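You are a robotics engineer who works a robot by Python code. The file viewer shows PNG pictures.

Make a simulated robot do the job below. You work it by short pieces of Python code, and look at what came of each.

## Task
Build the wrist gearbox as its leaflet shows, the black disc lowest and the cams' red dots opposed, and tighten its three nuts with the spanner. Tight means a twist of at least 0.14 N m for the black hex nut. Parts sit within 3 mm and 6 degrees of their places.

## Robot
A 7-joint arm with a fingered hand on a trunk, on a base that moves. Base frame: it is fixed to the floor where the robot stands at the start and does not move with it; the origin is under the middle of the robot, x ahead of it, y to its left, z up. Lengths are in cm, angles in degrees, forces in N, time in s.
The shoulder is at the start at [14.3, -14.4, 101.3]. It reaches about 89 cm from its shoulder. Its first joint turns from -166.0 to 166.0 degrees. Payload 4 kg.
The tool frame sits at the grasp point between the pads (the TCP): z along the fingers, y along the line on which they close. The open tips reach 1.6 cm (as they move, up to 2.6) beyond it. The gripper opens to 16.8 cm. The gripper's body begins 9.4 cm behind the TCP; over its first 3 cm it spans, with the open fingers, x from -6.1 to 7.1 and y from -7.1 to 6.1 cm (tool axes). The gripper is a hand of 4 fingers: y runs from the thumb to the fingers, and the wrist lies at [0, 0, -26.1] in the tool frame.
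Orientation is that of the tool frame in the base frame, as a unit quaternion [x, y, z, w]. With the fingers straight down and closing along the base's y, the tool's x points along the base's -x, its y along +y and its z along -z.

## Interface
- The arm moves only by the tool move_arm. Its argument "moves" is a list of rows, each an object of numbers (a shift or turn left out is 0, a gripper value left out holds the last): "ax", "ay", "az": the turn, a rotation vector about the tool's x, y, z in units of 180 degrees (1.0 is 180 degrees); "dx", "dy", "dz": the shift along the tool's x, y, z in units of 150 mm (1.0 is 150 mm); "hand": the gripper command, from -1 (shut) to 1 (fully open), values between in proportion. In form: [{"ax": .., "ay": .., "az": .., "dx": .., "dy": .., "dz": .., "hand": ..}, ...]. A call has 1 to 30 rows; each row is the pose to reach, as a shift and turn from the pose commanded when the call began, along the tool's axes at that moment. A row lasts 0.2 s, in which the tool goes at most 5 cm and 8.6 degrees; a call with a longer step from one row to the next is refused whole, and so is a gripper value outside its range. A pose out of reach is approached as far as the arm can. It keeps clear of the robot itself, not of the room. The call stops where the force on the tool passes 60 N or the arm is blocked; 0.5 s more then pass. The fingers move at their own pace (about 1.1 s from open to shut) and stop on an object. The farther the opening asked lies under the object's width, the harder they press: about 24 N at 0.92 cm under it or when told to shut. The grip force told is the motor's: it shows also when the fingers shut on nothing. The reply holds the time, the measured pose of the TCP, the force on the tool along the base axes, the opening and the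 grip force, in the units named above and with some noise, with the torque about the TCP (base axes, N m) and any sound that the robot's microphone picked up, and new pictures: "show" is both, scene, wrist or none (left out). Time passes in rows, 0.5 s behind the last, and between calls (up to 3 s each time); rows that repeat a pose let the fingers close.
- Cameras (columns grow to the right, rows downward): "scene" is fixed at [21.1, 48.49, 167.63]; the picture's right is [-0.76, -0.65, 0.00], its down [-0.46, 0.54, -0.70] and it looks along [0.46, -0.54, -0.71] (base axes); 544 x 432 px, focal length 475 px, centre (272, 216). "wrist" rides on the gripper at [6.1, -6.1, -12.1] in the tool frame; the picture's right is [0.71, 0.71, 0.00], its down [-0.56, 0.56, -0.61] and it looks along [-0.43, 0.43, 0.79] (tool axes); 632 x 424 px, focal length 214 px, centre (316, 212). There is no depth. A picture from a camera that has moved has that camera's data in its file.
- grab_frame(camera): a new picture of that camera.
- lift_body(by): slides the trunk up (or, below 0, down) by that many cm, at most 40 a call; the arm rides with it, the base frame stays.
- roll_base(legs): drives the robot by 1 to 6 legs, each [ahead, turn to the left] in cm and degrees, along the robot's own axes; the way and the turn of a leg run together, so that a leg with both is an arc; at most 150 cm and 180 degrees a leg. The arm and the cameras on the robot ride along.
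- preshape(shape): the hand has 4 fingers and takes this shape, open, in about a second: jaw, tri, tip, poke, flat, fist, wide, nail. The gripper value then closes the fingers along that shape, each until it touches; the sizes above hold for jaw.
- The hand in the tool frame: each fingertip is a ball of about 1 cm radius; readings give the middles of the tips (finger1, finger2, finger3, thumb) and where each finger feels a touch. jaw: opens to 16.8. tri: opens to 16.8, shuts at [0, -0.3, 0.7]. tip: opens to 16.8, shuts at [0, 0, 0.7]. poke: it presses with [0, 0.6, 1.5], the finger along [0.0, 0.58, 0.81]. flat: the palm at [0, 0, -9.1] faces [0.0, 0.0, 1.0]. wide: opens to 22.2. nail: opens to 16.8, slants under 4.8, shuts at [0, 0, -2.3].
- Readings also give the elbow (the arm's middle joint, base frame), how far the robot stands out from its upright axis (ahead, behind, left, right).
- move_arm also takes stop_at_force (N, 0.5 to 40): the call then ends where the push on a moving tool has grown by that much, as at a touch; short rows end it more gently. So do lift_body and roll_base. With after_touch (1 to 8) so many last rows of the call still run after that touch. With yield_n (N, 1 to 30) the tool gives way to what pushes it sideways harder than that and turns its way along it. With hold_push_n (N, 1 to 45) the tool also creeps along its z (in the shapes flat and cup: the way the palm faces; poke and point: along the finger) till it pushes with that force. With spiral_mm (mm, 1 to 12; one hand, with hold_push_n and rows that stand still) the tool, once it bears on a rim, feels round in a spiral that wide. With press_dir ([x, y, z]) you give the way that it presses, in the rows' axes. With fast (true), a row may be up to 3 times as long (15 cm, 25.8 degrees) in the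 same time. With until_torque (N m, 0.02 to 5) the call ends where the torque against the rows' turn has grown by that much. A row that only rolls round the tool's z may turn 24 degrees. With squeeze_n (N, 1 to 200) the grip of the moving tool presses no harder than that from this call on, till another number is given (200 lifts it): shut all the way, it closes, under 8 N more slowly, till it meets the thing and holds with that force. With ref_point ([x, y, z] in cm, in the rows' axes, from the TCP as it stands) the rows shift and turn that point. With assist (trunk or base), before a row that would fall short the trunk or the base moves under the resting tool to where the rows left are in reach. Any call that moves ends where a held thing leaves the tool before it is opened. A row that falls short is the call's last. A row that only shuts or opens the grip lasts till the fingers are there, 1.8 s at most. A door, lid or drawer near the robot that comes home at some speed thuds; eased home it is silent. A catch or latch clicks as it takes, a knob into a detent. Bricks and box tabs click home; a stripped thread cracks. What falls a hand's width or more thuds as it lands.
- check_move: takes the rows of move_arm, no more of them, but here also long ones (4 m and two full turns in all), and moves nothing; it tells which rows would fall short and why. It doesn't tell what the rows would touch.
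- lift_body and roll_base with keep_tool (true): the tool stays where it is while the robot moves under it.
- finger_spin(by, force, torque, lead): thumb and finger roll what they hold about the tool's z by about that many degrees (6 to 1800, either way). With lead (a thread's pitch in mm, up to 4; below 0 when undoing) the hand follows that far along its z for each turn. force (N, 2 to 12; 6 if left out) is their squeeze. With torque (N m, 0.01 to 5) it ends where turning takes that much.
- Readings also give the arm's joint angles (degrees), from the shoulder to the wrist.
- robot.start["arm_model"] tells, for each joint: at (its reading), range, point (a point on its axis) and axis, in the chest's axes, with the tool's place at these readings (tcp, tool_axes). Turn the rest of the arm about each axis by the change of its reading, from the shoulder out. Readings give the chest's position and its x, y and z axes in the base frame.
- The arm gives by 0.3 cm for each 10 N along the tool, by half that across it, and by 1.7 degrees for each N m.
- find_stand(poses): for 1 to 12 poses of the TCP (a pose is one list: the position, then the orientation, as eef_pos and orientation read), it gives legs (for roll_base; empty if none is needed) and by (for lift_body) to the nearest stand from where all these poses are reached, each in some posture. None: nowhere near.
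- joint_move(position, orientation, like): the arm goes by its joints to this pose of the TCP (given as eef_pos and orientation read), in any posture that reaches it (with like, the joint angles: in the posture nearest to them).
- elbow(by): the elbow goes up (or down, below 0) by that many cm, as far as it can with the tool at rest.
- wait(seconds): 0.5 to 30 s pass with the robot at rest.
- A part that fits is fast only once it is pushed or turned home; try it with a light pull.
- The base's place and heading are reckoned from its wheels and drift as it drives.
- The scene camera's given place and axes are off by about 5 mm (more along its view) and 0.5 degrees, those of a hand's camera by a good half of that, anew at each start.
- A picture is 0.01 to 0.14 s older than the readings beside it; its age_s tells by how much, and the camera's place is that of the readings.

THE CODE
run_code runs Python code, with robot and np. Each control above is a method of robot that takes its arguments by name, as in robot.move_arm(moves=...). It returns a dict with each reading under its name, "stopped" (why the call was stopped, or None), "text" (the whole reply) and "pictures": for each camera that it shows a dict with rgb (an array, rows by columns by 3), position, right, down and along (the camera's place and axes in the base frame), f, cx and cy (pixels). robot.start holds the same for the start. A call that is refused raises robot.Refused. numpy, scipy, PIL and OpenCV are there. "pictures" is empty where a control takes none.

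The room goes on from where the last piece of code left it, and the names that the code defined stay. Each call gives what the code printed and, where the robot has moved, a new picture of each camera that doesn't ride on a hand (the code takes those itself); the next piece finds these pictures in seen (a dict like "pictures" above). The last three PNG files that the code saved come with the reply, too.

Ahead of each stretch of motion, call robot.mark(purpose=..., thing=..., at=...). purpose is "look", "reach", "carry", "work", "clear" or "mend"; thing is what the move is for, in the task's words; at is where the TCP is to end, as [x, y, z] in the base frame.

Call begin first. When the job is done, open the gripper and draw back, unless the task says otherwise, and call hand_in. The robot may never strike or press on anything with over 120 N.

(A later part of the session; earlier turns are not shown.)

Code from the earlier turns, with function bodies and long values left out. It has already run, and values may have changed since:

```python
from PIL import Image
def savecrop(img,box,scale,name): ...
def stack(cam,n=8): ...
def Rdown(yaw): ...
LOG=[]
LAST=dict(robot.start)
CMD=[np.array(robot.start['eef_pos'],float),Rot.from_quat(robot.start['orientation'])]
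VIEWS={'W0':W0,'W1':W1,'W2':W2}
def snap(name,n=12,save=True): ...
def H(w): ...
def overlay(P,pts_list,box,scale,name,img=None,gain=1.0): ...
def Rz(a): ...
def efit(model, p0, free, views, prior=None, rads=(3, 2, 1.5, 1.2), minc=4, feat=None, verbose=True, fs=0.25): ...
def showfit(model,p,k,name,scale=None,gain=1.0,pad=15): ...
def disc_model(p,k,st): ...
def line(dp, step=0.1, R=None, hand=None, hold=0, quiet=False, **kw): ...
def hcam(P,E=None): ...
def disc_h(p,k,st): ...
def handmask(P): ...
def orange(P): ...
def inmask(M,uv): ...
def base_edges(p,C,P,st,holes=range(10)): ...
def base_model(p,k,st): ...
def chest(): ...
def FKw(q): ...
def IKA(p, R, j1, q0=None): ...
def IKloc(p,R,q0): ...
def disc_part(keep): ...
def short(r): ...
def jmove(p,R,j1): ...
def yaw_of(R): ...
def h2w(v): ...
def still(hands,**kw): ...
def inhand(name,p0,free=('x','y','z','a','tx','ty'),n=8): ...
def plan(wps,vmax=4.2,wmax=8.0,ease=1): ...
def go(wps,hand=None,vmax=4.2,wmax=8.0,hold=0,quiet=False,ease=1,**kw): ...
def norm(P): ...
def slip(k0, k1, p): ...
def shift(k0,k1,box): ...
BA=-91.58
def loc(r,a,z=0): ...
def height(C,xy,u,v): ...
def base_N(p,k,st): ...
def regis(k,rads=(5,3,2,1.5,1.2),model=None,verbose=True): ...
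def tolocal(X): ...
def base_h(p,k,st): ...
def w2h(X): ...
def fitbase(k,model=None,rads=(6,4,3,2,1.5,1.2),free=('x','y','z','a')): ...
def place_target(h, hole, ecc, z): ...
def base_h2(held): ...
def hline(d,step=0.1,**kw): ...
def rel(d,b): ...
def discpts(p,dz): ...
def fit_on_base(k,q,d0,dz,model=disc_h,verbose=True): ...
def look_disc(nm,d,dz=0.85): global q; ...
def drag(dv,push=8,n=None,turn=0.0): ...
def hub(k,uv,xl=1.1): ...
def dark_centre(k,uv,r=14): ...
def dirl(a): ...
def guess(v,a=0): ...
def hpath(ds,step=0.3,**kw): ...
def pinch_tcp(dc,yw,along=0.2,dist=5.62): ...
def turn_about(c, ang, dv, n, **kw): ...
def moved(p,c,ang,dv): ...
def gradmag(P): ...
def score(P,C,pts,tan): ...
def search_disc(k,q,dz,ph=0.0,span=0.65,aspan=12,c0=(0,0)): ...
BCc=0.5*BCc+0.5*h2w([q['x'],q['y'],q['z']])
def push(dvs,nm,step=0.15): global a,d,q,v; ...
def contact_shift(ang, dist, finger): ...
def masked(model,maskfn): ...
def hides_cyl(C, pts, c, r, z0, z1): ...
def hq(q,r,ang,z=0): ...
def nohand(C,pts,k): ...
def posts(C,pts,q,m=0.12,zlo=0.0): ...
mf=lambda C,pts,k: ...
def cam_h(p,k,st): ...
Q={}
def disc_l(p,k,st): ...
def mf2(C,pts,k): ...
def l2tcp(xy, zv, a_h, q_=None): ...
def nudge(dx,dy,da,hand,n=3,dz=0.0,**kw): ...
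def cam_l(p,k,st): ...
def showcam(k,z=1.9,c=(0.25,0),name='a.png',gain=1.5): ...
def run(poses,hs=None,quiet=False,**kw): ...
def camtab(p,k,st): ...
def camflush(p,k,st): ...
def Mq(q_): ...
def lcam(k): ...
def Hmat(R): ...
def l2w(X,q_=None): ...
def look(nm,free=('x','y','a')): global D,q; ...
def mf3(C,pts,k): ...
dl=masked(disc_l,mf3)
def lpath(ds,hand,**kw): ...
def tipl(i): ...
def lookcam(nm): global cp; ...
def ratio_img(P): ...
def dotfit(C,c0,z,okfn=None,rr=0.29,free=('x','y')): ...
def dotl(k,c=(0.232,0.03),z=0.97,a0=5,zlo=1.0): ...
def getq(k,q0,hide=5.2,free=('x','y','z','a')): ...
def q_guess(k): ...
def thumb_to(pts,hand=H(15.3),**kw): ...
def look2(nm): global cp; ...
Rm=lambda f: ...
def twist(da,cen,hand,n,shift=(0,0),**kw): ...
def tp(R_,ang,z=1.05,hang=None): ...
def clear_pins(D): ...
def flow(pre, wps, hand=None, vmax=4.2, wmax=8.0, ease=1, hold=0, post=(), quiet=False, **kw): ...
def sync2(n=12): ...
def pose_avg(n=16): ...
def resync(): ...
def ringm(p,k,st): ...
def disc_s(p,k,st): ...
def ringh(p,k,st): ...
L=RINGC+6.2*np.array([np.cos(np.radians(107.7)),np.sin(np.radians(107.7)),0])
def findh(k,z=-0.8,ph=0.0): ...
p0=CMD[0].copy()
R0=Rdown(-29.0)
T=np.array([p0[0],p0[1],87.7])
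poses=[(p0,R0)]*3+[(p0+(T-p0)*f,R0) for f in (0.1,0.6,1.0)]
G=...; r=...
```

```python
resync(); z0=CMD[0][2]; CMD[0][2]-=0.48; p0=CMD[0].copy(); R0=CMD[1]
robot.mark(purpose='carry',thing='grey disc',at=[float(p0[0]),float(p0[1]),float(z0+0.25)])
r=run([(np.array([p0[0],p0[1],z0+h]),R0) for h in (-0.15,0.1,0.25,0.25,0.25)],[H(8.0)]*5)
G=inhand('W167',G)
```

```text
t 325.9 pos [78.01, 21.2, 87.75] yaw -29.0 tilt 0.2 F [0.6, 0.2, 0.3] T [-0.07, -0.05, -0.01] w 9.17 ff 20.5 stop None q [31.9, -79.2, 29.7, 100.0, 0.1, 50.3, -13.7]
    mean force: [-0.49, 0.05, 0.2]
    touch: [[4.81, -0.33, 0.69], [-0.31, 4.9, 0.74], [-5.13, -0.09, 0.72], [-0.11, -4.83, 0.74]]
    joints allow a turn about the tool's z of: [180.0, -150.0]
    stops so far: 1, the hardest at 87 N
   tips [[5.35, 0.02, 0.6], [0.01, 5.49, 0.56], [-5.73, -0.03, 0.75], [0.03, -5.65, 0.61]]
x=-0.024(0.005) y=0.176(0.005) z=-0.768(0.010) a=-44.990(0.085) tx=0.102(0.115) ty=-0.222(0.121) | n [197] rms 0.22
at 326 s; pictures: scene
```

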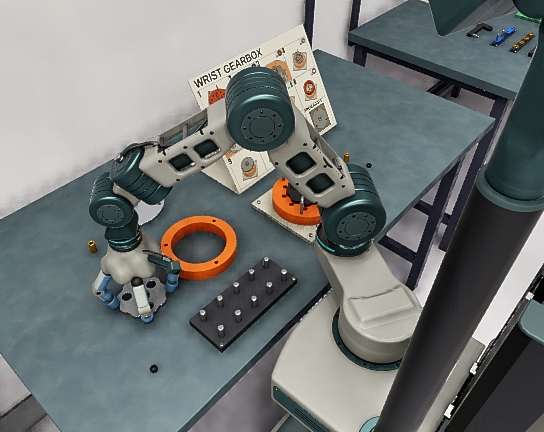

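```python
resync(); p0=CMD[0].copy(); R0=CMD[1]
r=run([(p0+[0,0,h],R0) for h in (0.15,0.3,0.3,0.3)],[H(8.0)]*4)
G=inhand('W168',G)
```

```text
t 326.8 pos [78.1, 21.01, 87.86] yaw -29.0 tilt 0.1 F [-0.1, -0.3, -5.7] T [-0.03, -0.03, -0.01] w 9.17 ff 19.8 stop None q [31.9, -79.0, 29.4, 99.8, -0.1, 50.8, -13.8]
    mean force: [-0.22, -0.35, -2.62]
    touch: [[4.8, -0.27, 0.68], [-0.33, 4.92, 0.71], [-5.16, 0.08, 0.62], [-0.15, -4.93, 0.63]]
    joints allow a turn about the tool's z of: [180.0, -150.0]
    stops so far: 1, the hardest at 87 N
   tips [[5.35, 0.02, 0.6], [0.01, 5.49, 0.56], [-5.73, -0.03, 0.75], [0.03, -5.65, 0.61]]
x=-0.022(0.005) y=0.178(0.005) z=-0.767(0.010) a=-45.128(0.084) tx=-0.223(0.114) ty=0.047(0.119) | n [194] rms 0.21
at 327 s; pictures: scene
```

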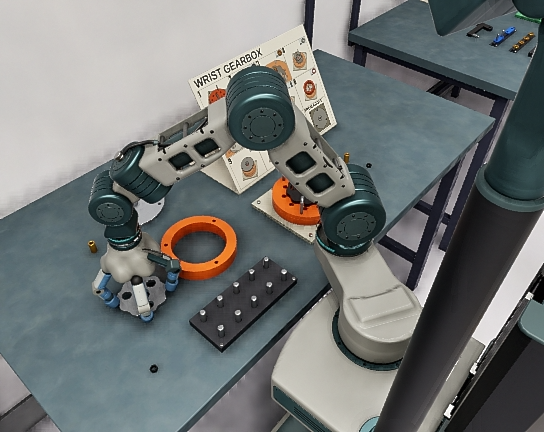

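```python
p0,R0=CMD[0].copy(),CMD[1]; z0=p0[2]-0.3
d=L-p0; d[2]=0; u=d/np.linalg.norm(d); Ld=np.linalg.norm(d)
prof=[(0,0.6),(0,1.2),(0.1,2.1),(0.7,3.1),(2.4,3.75),(5.2,3.85),(8.2,3.8),(Ld-0.3,3.6),(Ld,3.2),(Ld,2.95)]
poses=[(np.array([*(p0+u*s)[:2],z0+h]),R0) for s,h in prof]
robot.mark(purpose='carry',thing='grey disc',at=[float(x) for x in poses[-1][0]])
r=run(poses,[H(8.0)]*len(poses))
G=inhand('W169',G); savecrop(VIEWS['W169']['rgb'],(0,0,632,424),2,'wrist.png')
```

```text
t 329.4 pos [76.81, 10.77, 90.6] yaw -29.0 tilt 0.0 F [0.9, -0.4, -4.4] T [-0.05, 0.0, 0.01] w 9.17 ff 19.8 stop None q [42.7, -80.4, 17.7, 111.8, -0.1, 50.5, -23.2]
    touch: [[4.74, -0.36, 0.66], [-0.3, 5.0, 0.64], [-5.08, 0.03, 0.84], [-0.2, -4.89, 0.69]]
    joints allow a turn about the tool's z of: [190.0, -140.0]
    stops so far: 1, the hardest at 87 N
   tips [[5.35, 0.02, 0.6], [0.01, 5.49, 0.56], [-5.73, -0.03, 0.75], [-0.01, -5.47, 0.57]]
x=-0.010(0.005) y=0.188(0.006) z=-0.787(0.010) a=-45.236(0.093) tx=-0.399(0.122) ty=-0.063(0.133) | n [195] rms 0.24
at 329 s; pictures: scene, wrist.png
```

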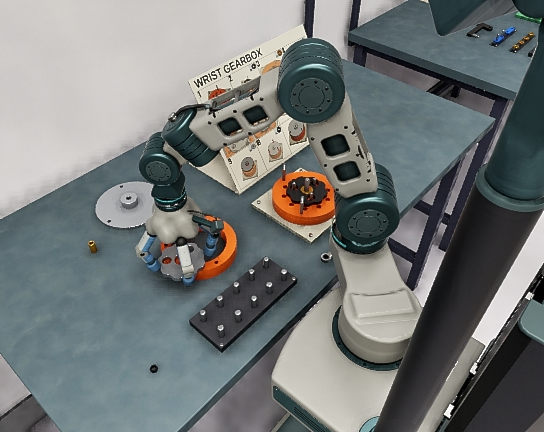

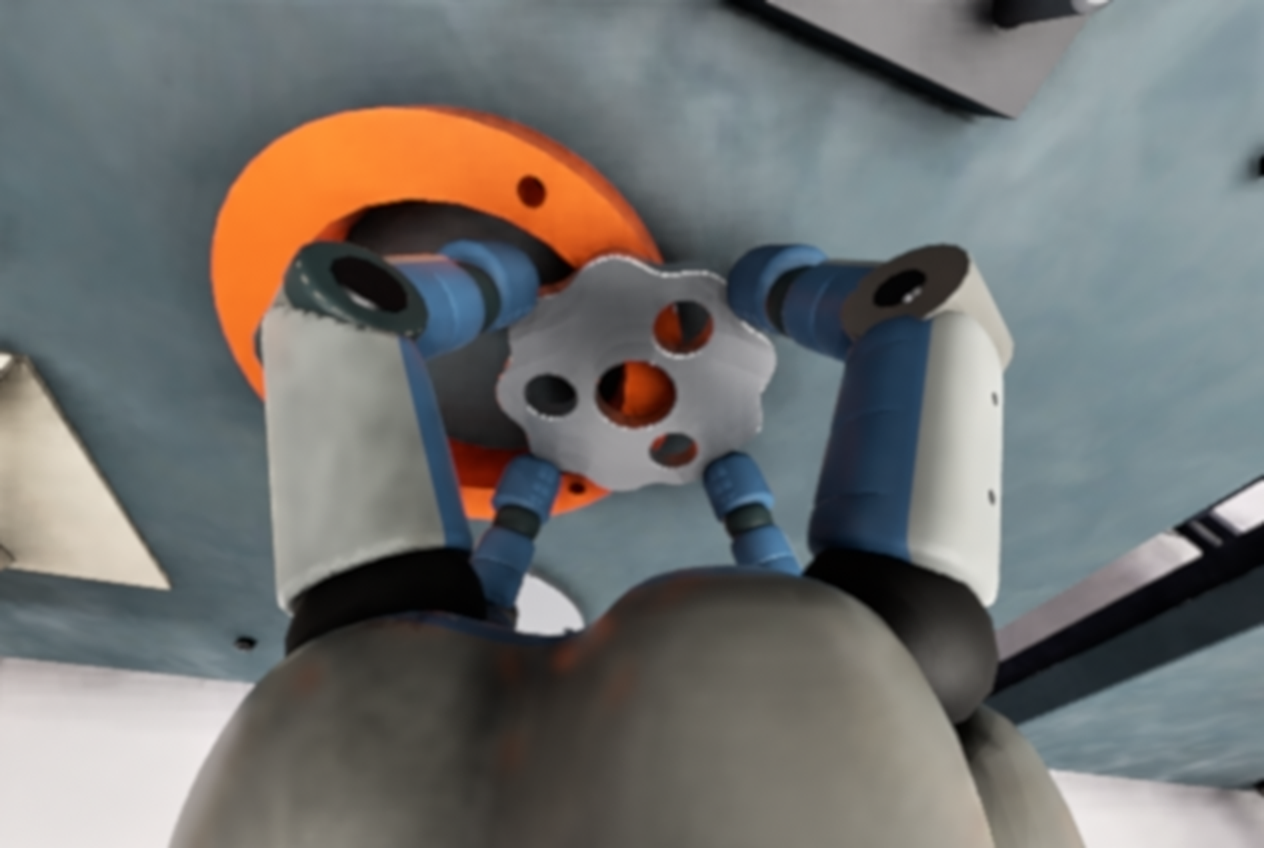

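```python
p0,R0=CMD[0].copy(),CMD[1]
robot.mark(purpose='carry',thing='grey disc',at=[float(p0[0]),float(p0[1]),float(p0[2]-0.3)])
r=run([(p0+[0,0,-0.15],R0),(p0+[0,0,-0.3],R0),(p0+[0,0,-0.3],R0),(p0+[0,0,-0.3],R0)],[H(8.0),H(8.0),H(10.4),H(10.4)])
G=inhand('W170',G); savecrop(VIEWS['W170']['rgb'],(0,0,632,424),2,'wrist.png')
```

```text
t 331.1 pos [76.89, 10.75, 90.44] yaw -29.0 tilt 0.0 F [-0.4, 0.7, 1.0] T [0.01, 0.01, -0.01] w 10.39 ff 0.0 stop None q [42.8, -80.4, 17.9, 112.1, -0.1, 50.0, -23.2]
    mean force: [-0.1, 0.37, -0.2]
    joints allow a turn about the tool's z of: [190.0, -140.0]
    stops so far: 1, the hardest at 87 N
   tips [[6.18, 0.07, 0.69], [0.01, 6.22, 0.64], [-6.17, 0.01, 0.7], [-0.02, -6.2, 0.62]]
x=0.025(0.005) y=0.286(0.005) z=-0.570(0.009) a=-45.214(0.086) tx=-0.494(0.115) ty=-0.505(0.117) | n [205] rms 0.23
at 331 s; pictures: scene, wrist.png
```

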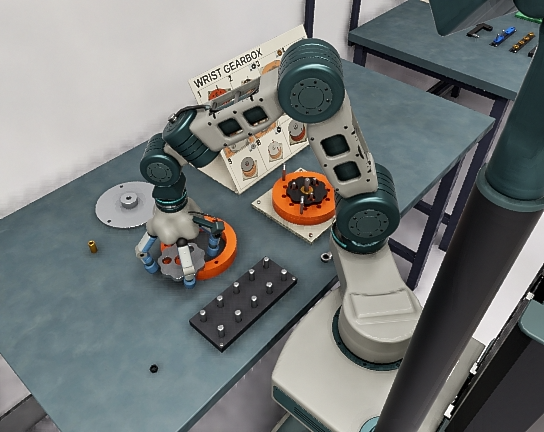

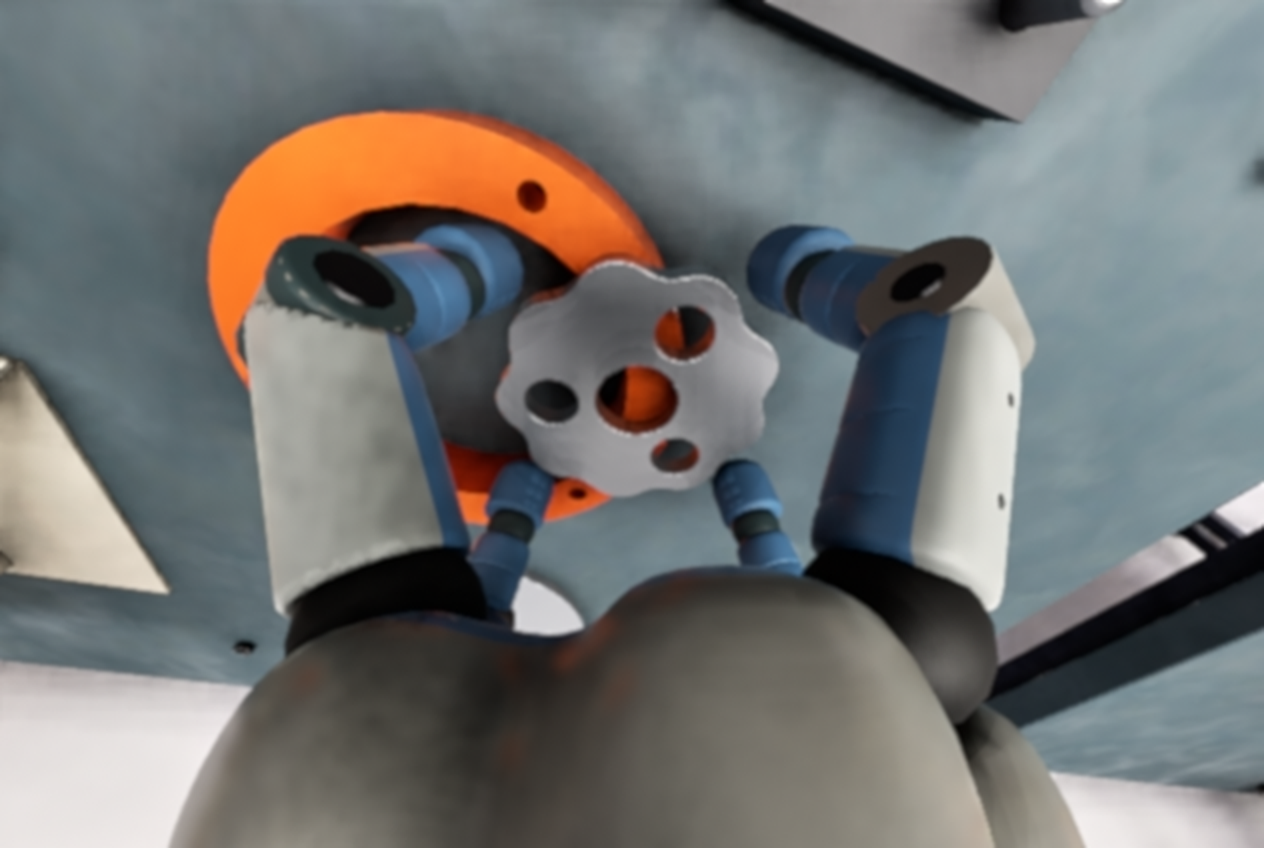

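```python
p0,R0=CMD[0].copy(),CMD[1]; T=h2w([0.16,0.13,-0.14])
robot.mark(purpose='reach',thing='grey disc',at=[float(x) for x in T])
r=run([(T,R0)]*6,[H(10.4)]+[H(8.0)]*5,squeeze_n=20)
G=inhand('W171',dict(G,x=-0.14,y=0.15,z=-0.45))
robot.mark(purpose='carry',thing='grey disc',at=[float(T[0]),float(T[1]),float(T[2]+1.5)])
r=run([(T+[0,0,h],R0) for h in (0.15,0.4,0.9,1.5)],[H(8.0)]*4)
G=inhand('W172',G)
```

```text
t 332.8 pos [77.06, 10.8, 90.26] yaw -29.0 tilt 0.0 F [-0.7, 0.4, 0.7] T [0.06, -0.02, -0.01] w 9.25 ff 20.0 stop None q [42.7, -80.2, 18.4, 111.8, -0.1, 49.8, -23.4]
    mean force: [-0.56, 0.35, -0.26]
    touch: [[4.86, -0.29, 0.74], [-0.2, 4.91, 0.7], [-4.94, -0.02, 0.69], [-0.02, -4.99, 0.55]]
    joints allow a turn about the tool's z of: [190.0, -140.0]
    stops so far: 1, the hardest at 87 N
   tips [[5.57, 0.04, 0.73], [-0.07, 5.42, 0.77], [-5.52, 0.0, 0.73], [-0.04, -5.61, 0.61]]
x=-0.110(0.005) y=0.132(0.005) z=-0.424(0.010) a=-45.184(0.090) tx=-0.537(0.120) ty=-0.493(0.124) | n [195] rms 0.24
t 334.8 pos [77.14, 10.92, 91.77] yaw -29.0 tilt 0.1 F [0.6, -0.7, -3.5] T [0.03, 0.03, 0.02] w 9.25 ff 20.0 stop None q [42.3, -79.7, 16.6, 111.0, -0.1, 52.4, -23.4]
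    touch: [[4.92, -0.23, 0.63], [-0.28, 4.87, 0.8], [-4.96, -0.02, 0.64], [-0.1, -5.01, 0.54]]
    joints allow a turn about the tool's z of: [190.0, -140.0]
    stops so far: 1, the hardest at 87 N
   tips [[5.57, 0.04, 0.73], [-0.07, 5.42, 0.77], [-5.52, 0.0, 0.73], [-0.04, -5.61, 0.61]]
x=-0.104(0.005) y=0.139(0.005) z=-0.445(0.010) a=-45.256(0.092) tx=-0.813(0.119) ty=-0.491(0.125) | n [198] rms 0.25
at 335 s; pictures: scene
```

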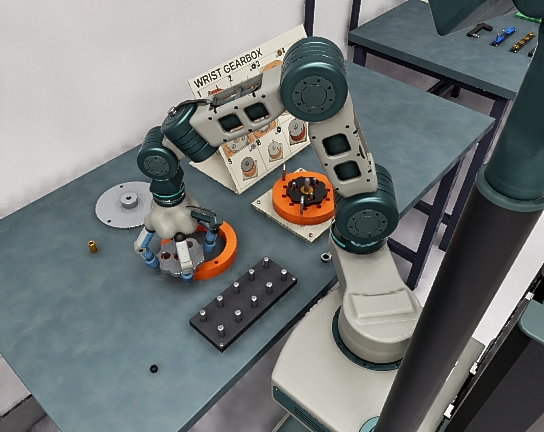

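```python
resync(); CMD[0][2]+=0.13
yw=BA-G['a']; Rr=Rdown(yw)
T=BCc+Rz(BA)@np.array([-0.25,0,0])-Rz(yw)@np.array([G['x'],G['y'],0]); T[2]=97.0
robot.mark(purpose='carry',thing='grey disc',at=[float(T[0]),float(T[1]),92.2])
r=flow([],[(np.array([75.5,3,97.6]),Rdown(-33)),(T+[0.5,3,0.6],Rdown(yw+1)),(T,Rr)],hand=H(8.0),vmax=3.2,ease=3)
G=inhand('W173',G); savecrop(VIEWS['W173']['rgb'],(0,0,632,424),2,'wrist.png')
def getq2(k,G_,free=('x','y','z','a')):
    q0=q_guess(k); held=dict(x=G_['x'],y=G_['y'],z=G_['z'])
    Q[k]=efit(base_h2(held),dict(q0),list(free),[k],rads=(6,4,3,2,1.5,1.2)); return Q[k]
def disc_in_local(G_,q_):
    v=Mq(q_).T@(np.array([G_['x'],G_['y'],G_['z']])-[q_['x'],q_['y'],q_['z']]); print('disc in local',v.round(3),'a %.2f'%(G_['a']-q_['a'])); return v,G_['a']-q_['a']
q=getq2('W173',G); disc_in_local(G,q)
showfit(base_h2(dict(x=G['x'],y=G['y'],z=G['z'])),q,'W173','a.png')
```

```text
t 338.3 pos [69.98, -22.81, 96.83] yaw -46.1 tilt 0.3 F [-0.7, -0.1, -4.6] T [-0.01, -0.02, 0.01] w 9.24 ff 20.2 stop None q [78.4, -65.7, 1.7, 119.0, -0.3, 59.3, -56.2]
    touch: [[4.69, -0.3, 0.62], [-0.31, 4.92, 0.62], [-5.07, -0.04, 0.68], [-0.12, -5.04, 0.62]]
    joints allow a turn about the tool's z of: [240.0, -110.0]
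    stops so far: 1, the hardest at 87 N
x=-0.063(0.005) y=0.142(0.005) z=-0.473(0.011) a=-44.810(0.094) tx=-0.428(0.123) ty=0.111(0.137) | n [199] rms 0.28
x=0.056(0.005) y=0.006(0.005) z=-7.003(0.018) a=-45.539(0.082) | n [76] rms 0.21
disc in local [-0.15  0.01  6.53] a 0.73
at 338 s; pictures: scene, wrist.png, a.png
```

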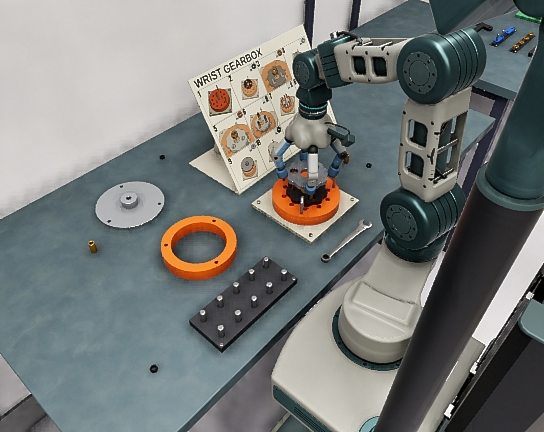

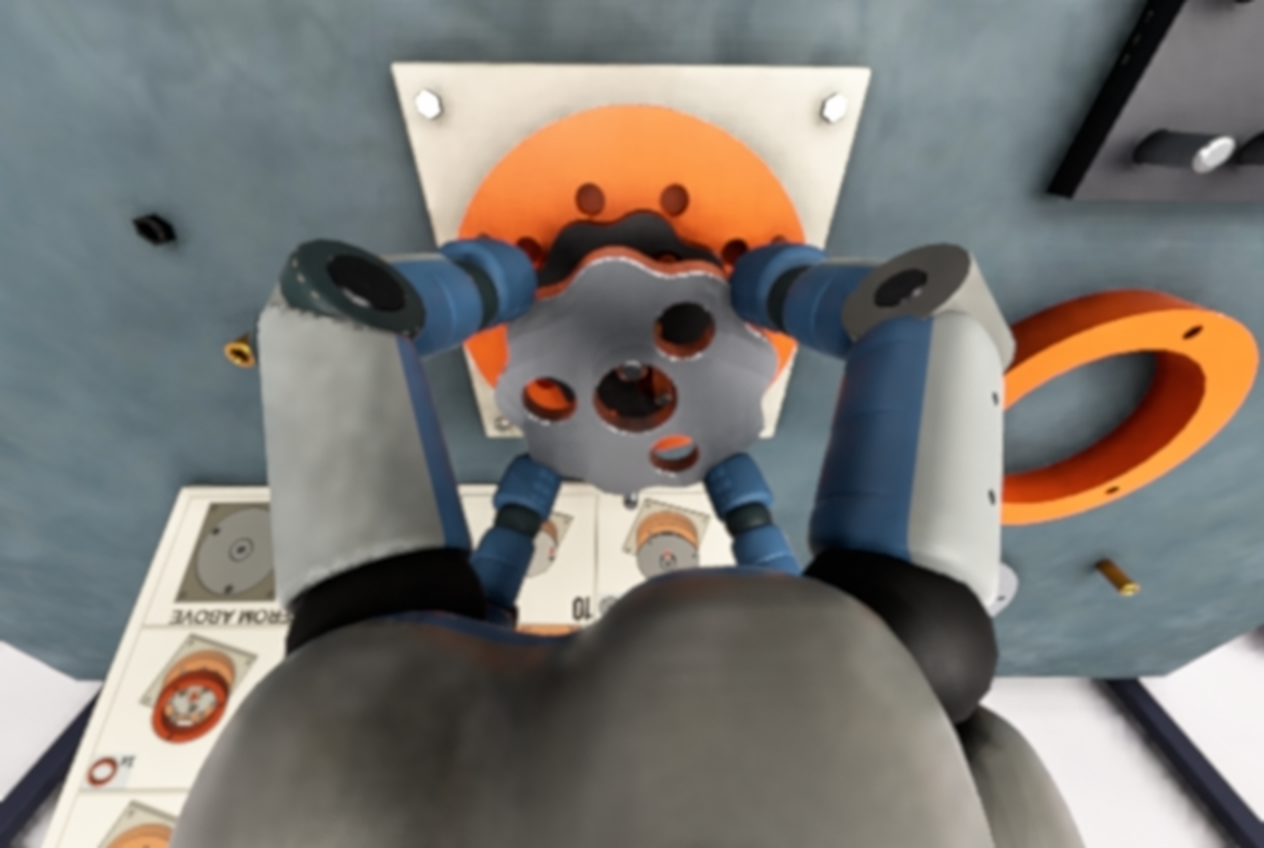

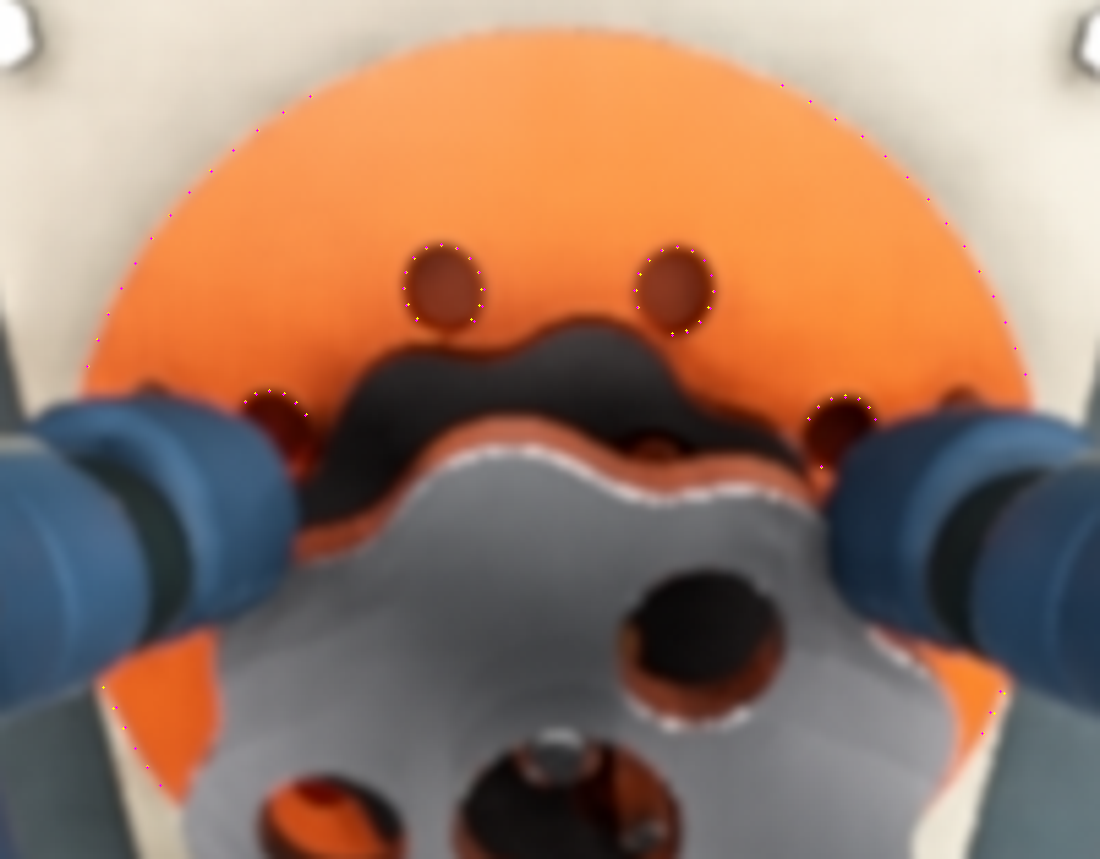

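```python
ds=[(-0.09*min(1,f*3),-0.01,-4.2*f,-0.6*min(1,f*3)) for f in np.linspace(1/8,1,8)]
r=lpath(ds,H(8.0),stop_at_force=5)
G=inhand('W174',G); savecrop(VIEWS['W174']['rgb'],(0,0,632,424),2,'wrist.png')
q=getq2('W174',G); disc_in_local(G,q)
showfit(base_h2(dict(x=G['x'],y=G['y'],z=G['z'])),q,'W174','a.png'); showfit(disc_h,G,'W174','b.png')
```

```text
t 340.5 pos [69.9, -22.83, 92.6] yaw -47.0 tilt 0.2 F [-0.2, 0.4, -5.1] T [-0.01, 0.03, 0.04] w 9.24 ff 20.4 stop None q [78.2, -65.5, 6.0, 123.2, -0.2, 50.9, -55.2]
    touch: [[4.8, -0.33, 0.65], [-0.36, 4.95, 0.59], [-4.98, 0.02, 0.77], [-0.07, -5.0, 0.54]]
    joints allow a turn about the tool's z of: [240.0, -110.0]
    stops so far: 1, the hardest at 87 N
   tips [[5.43, 0.0, 0.55], [0.06, 5.51, 0.57], [-5.69, -0.01, 0.68], [-0.04, -5.61, 0.61]]
x=-0.065(0.005) y=0.120(0.006) z=-0.440(0.010) a=-44.878(0.089) tx=0.010(0.118) ty=-0.328(0.133) | n [194] rms 0.26
x=0.115(0.004) y=0.029(0.004) z=-2.796(0.009) a=-44.357(0.086) | n [99] rms 0.28
disc in local [-0.19 -0.06  2.36] a -0.52
at 340 s; pictures: scene, wrist.png, a.png, b.png
```

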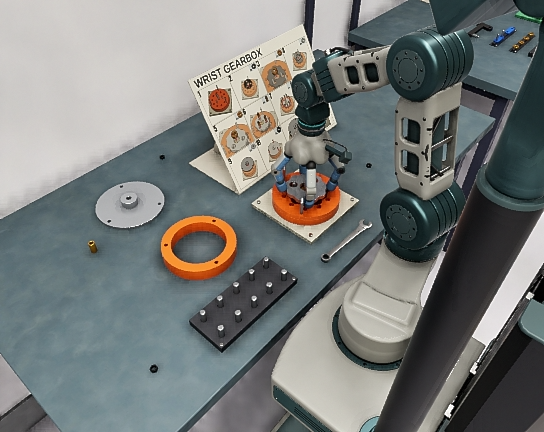

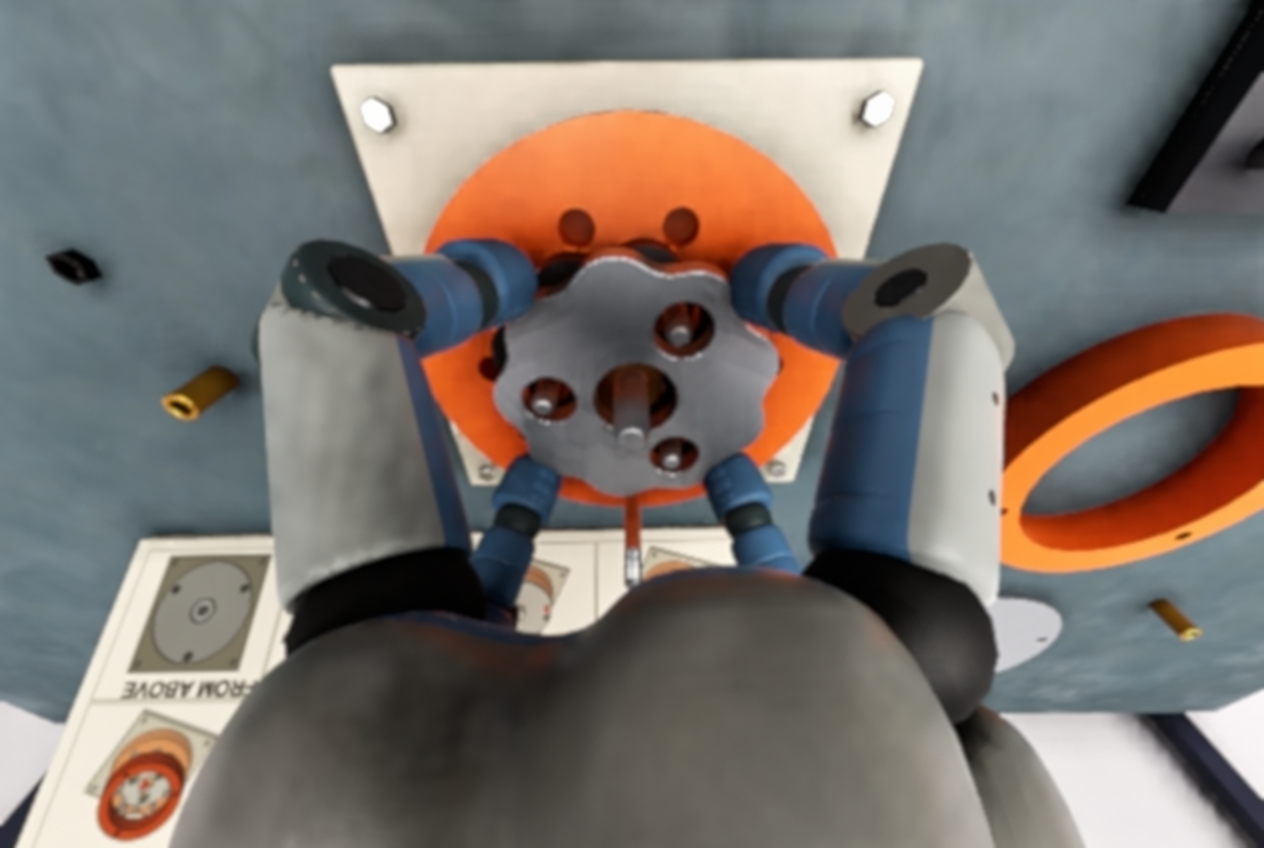

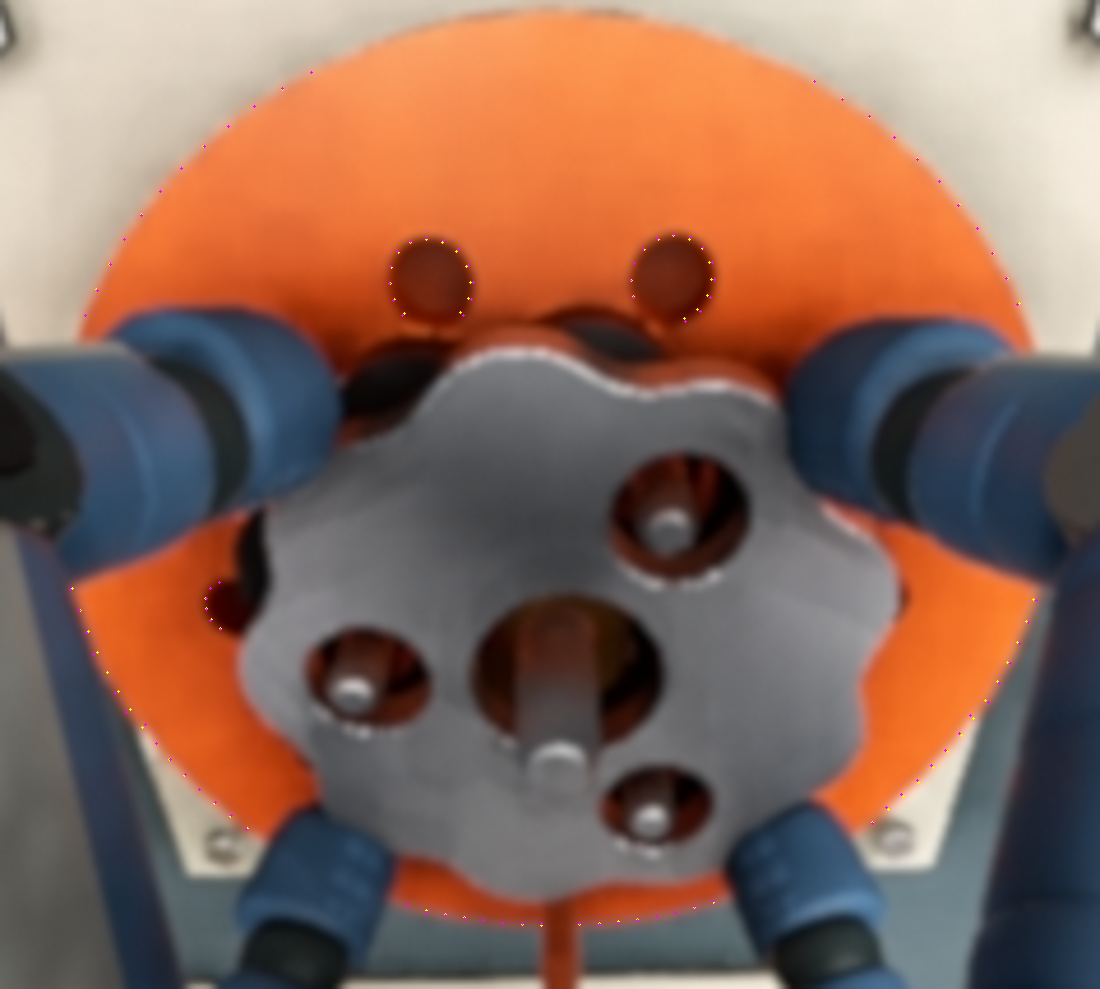

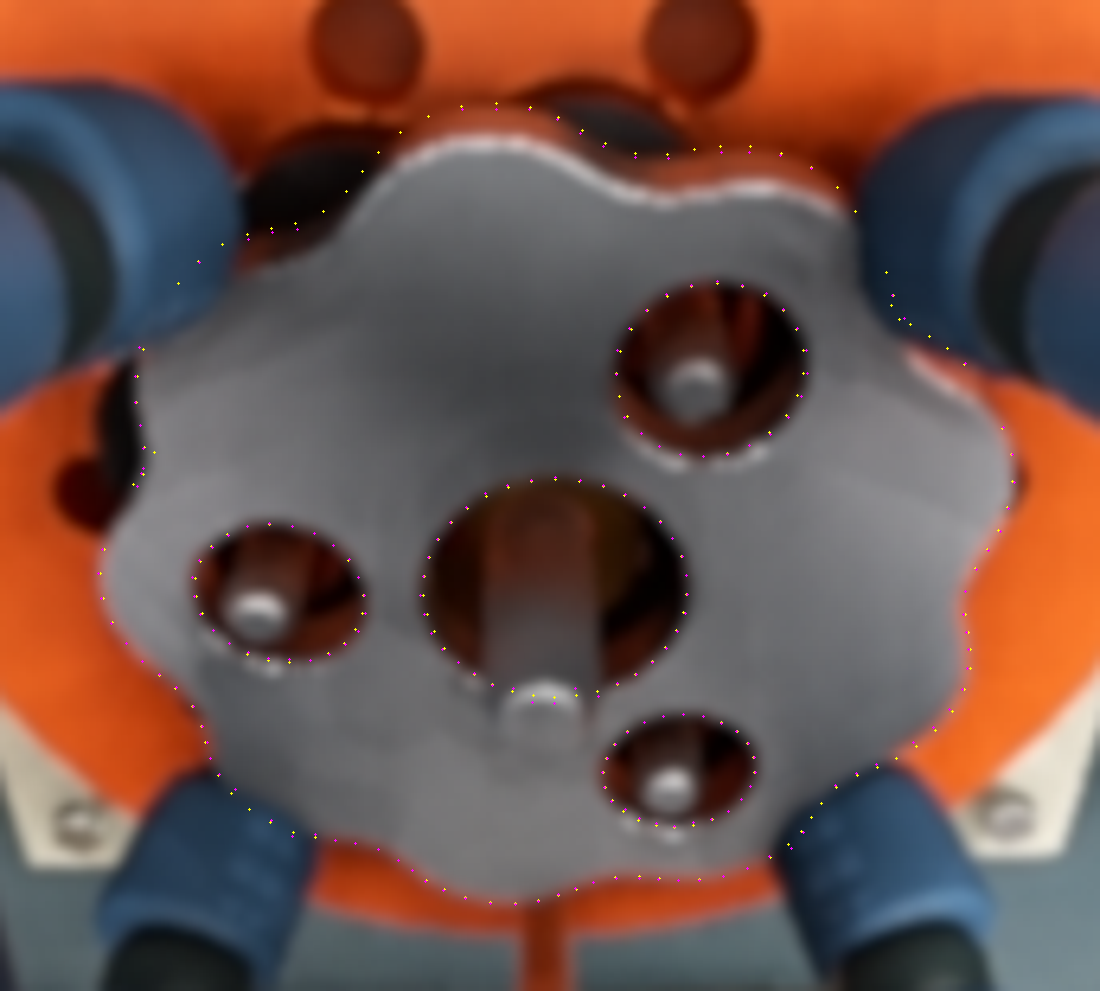

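```python
r=lpath([(-0.04,0.03,-0.12,0.15),(-0.07,0.06,-0.27,0.3)],H(8.0))
G=inhand('W175',G,n=16)
q=getq2('W175',G); v,a_=disc_in_local(G,q)
Gl=efit(dl,dict(G,x=v[0],y=v[1],z=v[2],a=a_,tx=0,ty=0,z0=v[2]-0.97,ch=0.0),['x','y','a'],['W175'],minc=2,rads=(2,1.5,1.2))
```

```text
t 341.4 pos [70.02, -22.73, 92.47] yaw -46.5 tilt 0.2 F [0.0, -0.4, -2.1] T [0.03, -0.02, 0.01] w 8.65 ff 19.5 stop None q [78.1, -65.7, 6.3, 123.3, -0.2, 50.4, -55.5]
    touch: [[4.7, -0.2, 0.63], [-0.19, 4.83, 0.61], [-5.09, -0.03, 0.58], [-0.1, -5.0, 0.61]]
    joints allow a turn about the tool's z of: [240.0, -110.0]
    stops so far: 1, the hardest at 87 N
   tips [[4.95, 0.0, 0.6], [0.06, 5.09, 0.66], [-5.4, 0.02, 0.61], [-0.09, -5.29, 0.57]]
x=0.131(0.006) y=0.026(0.006) z=-0.513(0.011) a=-43.273(0.092) tx=-0.130(0.124) ty=-0.493(0.137) | n [184] rms 0.26
x=0.261(0.004) y=-0.075(0.004) z=-2.638(0.008) a=-45.045(0.091) | n [100] rms 0.28
disc in local [-0.16 -0.02  2.13] a 1.77
x=-0.153(0.003) y=-0.015(0.004) a=1.885(0.081) | n [163] rms 0.24
at 342 s; pictures: scene
```

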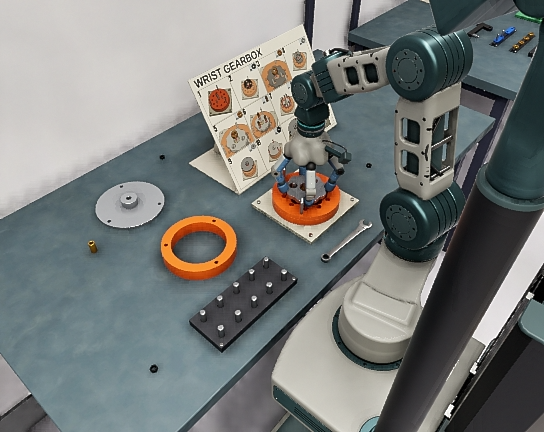

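```python
snap('W176',n=16,save=False)
a1=overlay(VIEWS['W174'],[],(200,90,440,280),4.5,None,gain=1.4); a2=overlay(VIEWS['W176'],[],(200,90,440,280),4.5,None,gain=1.4)
Image.fromarray(a1).save('a.png'); Image.fromarray(a2).save('b.png')
G=inhand('W176',G,n=16)
q=getq2('W176',G); v,a_=disc_in_local(G,q)
print(LAST['text'])
```

```text
W176 cam in tool [  6.35  -5.96 -12.07] by cmd [  6.16  -6.07 -12.02] tips [[4.95, 0.0, 0.6], [0.06, 5.09, 0.66], [-5.4, 0.02, 0.61], [-0.09, -5.29, 0.57]]
x=0.135(0.006) y=0.029(0.006) z=-0.519(0.011) a=-43.258(0.093) tx=-0.120(0.126) ty=-0.504(0.139) | n [185] rms 0.26
x=0.260(0.004) y=-0.079(0.004) z=-2.646(0.008) a=-44.791(0.083) | n [97] rms 0.27
disc in local [-0.16 -0.01  2.13] a 1.53
t: 341.4
eef_pos: [70.02, -22.73, 92.47]
orientation: [0.395, 0.919, 0.001, -0.001]
ft_force: [0.0, -0.4, -2.1]
ft_torque: [0.03, -0.02, 0.01]
grip_width: 8.65
finger_force: 19.5
shape: jaw
fingertips: [[4.95, 0.0, 0.6], [0.06, 5.09, 0.66], [-5.4, 0.02, 0.61], [-0.09, -5.29, 0.57]]
touch: [[4.7, -0.2, 0.63], [-0.19, 4.83, 0.61], [-5.09, -0.03, 0.58], [-0.1, -5.0, 0.61]]
joint angles: [78.1, -65.7, 6.3, 123.3, -0.2, 50.4, -55.5]
elbow: [46.11, -17.54, 134.01]
joints allow a turn about the tool's z of: [240.0, -110.0]
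trunk travel left (down, up): [-56.7, 2.3]
robot x, y, heading: [30.35, 0.07, 0.2]
stands out: [46.9, 25.5, 26.7, 30.3]
chest position: [30.38, 0.02, 108.36]
chest axes: [[1.0, 0.0028, 0.0], [-0.0028, 1.0, 0.0001], [0.0, -0.0001, 1.0]]
stops so far: 1, the hardest at 87 N
at 342 s; pictures: a.png, b.png
```

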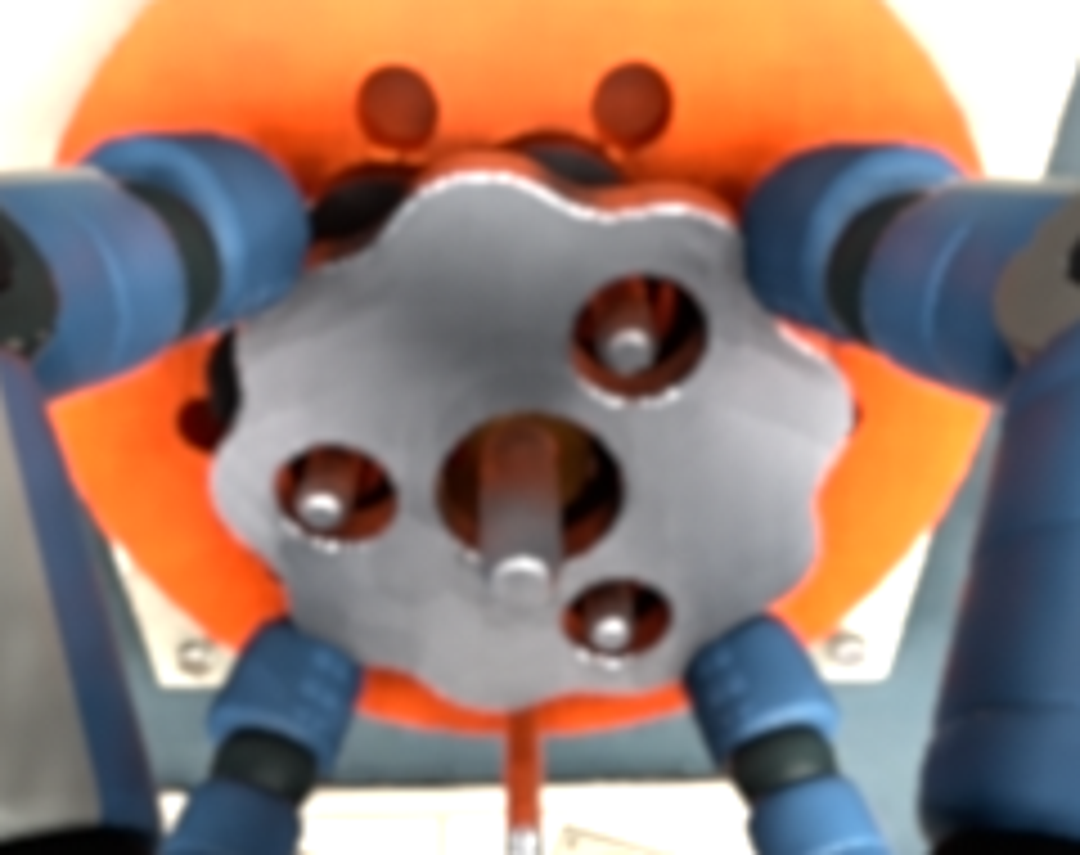

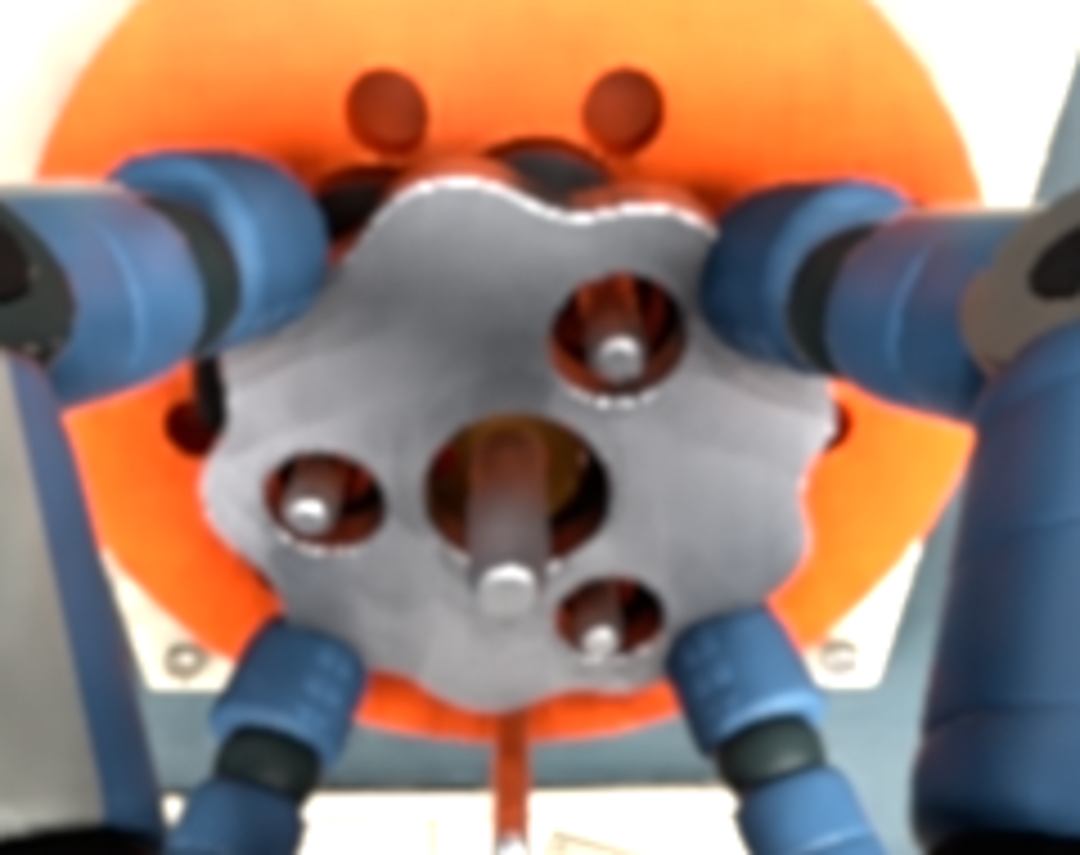

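```python
r=lpath([(-0.03,0,0.03,-0.3),(-0.05,0,0.03,-0.6),(-0.05,0,0.03,-0.6)],H(8.0),squeeze_n=8)
def meas_grey(nm):
    global G,q,Gl
    G=inhand(nm,G,n=16); q=getq2(nm,G); v,a_=disc_in_local(G,q)
    Gl=efit(dl,dict(G,x=v[0],y=v[1],z=v[2],a=a_,tx=0,ty=0,z0=v[2]-0.97,ch=0.0),['x','y','a'],[nm],minc=2,rads=(2,1.5,1.2))
    Image.fromarray(overlay(VIEWS[nm],[],(200,90,440,280),4.5,None,gain=1.4)).save('a.png')
meas_grey('W177')
```

```text
t 343.1 pos [69.87, -22.55, 92.59] yaw -47.1 tilt 0.3 F [-1.6, 0.5, -3.7] T [0.04, -0.01, -0.01] w 8.63 ff 8.1 stop None q [78.0, -65.6, 6.0, 123.4, -0.2, 50.7, -55.0]
    touch: [[4.51, -0.09, 0.59], [-0.24, 4.7, 0.78], [-5.25, -0.01, 0.69], [-0.11, -5.08, 0.62]]
    joints allow a turn about the tool's z of: [240.0, -120.0]
    stops so far: 1, the hardest at 87 N
   tips [[4.79, -0.05, 0.63], [0.01, 5.04, 0.64], [-5.6, -0.02, 0.68], [-0.09, -5.29, 0.57]]
x=0.100(0.006) y=0.021(0.006) z=-0.548(0.011) a=-43.307(0.089) tx=-0.216(0.120) ty=-0.429(0.139) | n [184] rms 0.26
x=0.228(0.004) y=-0.087(0.004) z=-2.711(0.009) a=-44.680(0.088) | n [99] rms 0.28
disc in local [-0.16 -0.01  2.16] a 1.37
x=-0.156(0.003) y=-0.010(0.004) a=1.433(0.078) | n [164] rms 0.23
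at 343 s; pictures: scene, a.png
```

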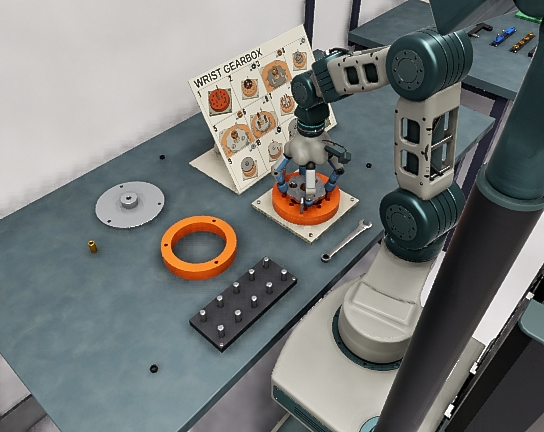

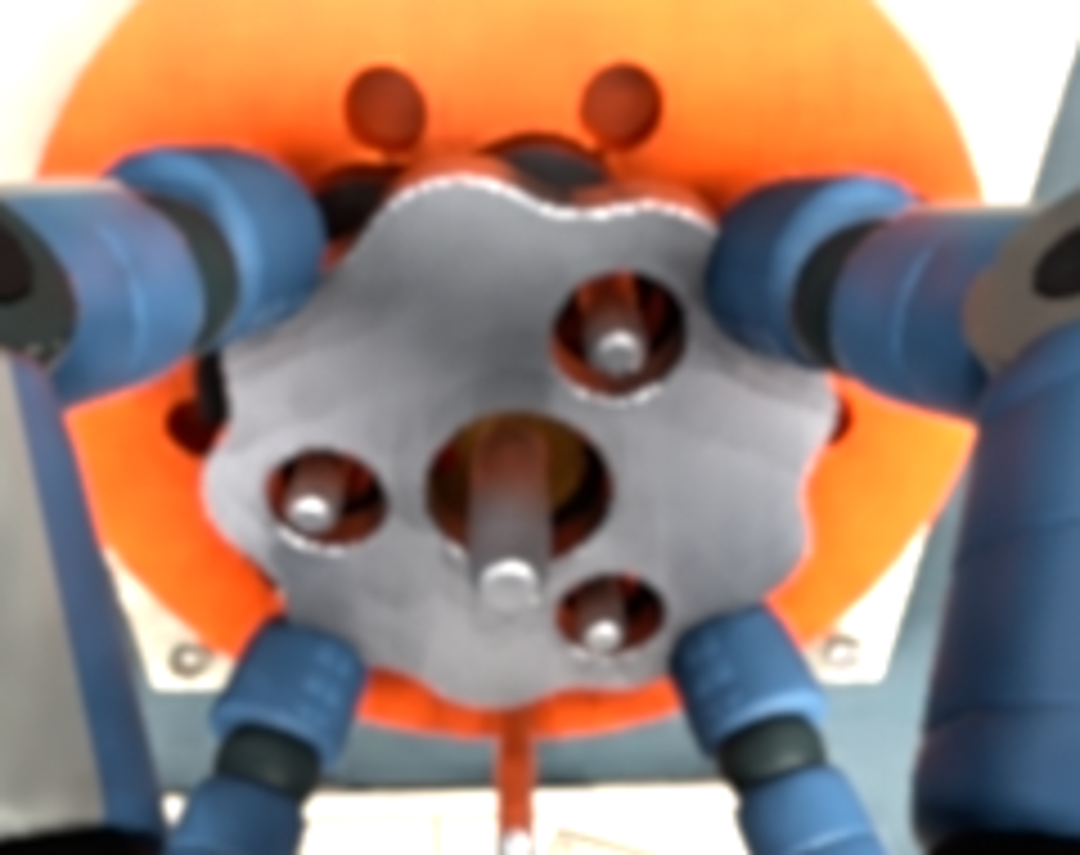

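```python
r=lpath([(-0.04,0,0.08,-0.5),(-0.10,0.01,0.08,-1.3)],H(8.0))
meas_grey('W178')
```

```text
t 344.0 pos [69.98, -22.5, 92.63] yaw -48.4 tilt 0.2 F [-0.2, 0.2, -4.9] T [0.01, 0.01, 0.04] w 8.61 ff 7.8 stop None q [77.8, -65.5, 5.8, 123.4, -0.3, 50.9, -53.5]
    touch: [[4.48, -0.16, 0.6], [-0.13, 4.72, 0.67], [-5.18, -0.02, 0.64], [-0.12, -4.96, 0.69]]
    joints allow a turn about the tool's z of: [240.0, -120.0]
    stops so far: 1, the hardest at 87 N
   tips [[4.79, -0.05, 0.63], [0.01, 5.04, 0.64], [-5.6, -0.02, 0.68], [-0.07, -5.38, 0.65]]
x=0.106(0.006) y=0.021(0.006) z=-0.579(0.011) a=-43.308(0.095) tx=-0.175(0.125) ty=-0.495(0.146) | n [185] rms 0.26
x=0.308(0.004) y=-0.205(0.004) z=-2.829(0.008) a=-43.011(0.081) | n [96] rms 0.27
disc in local [-0.3   0.03  2.25] a -0.30
x=-0.293(0.003) y=0.032(0.004) a=-0.203(0.081) | n [166] rms 0.25
at 344 s; pictures: scene, a.png
```

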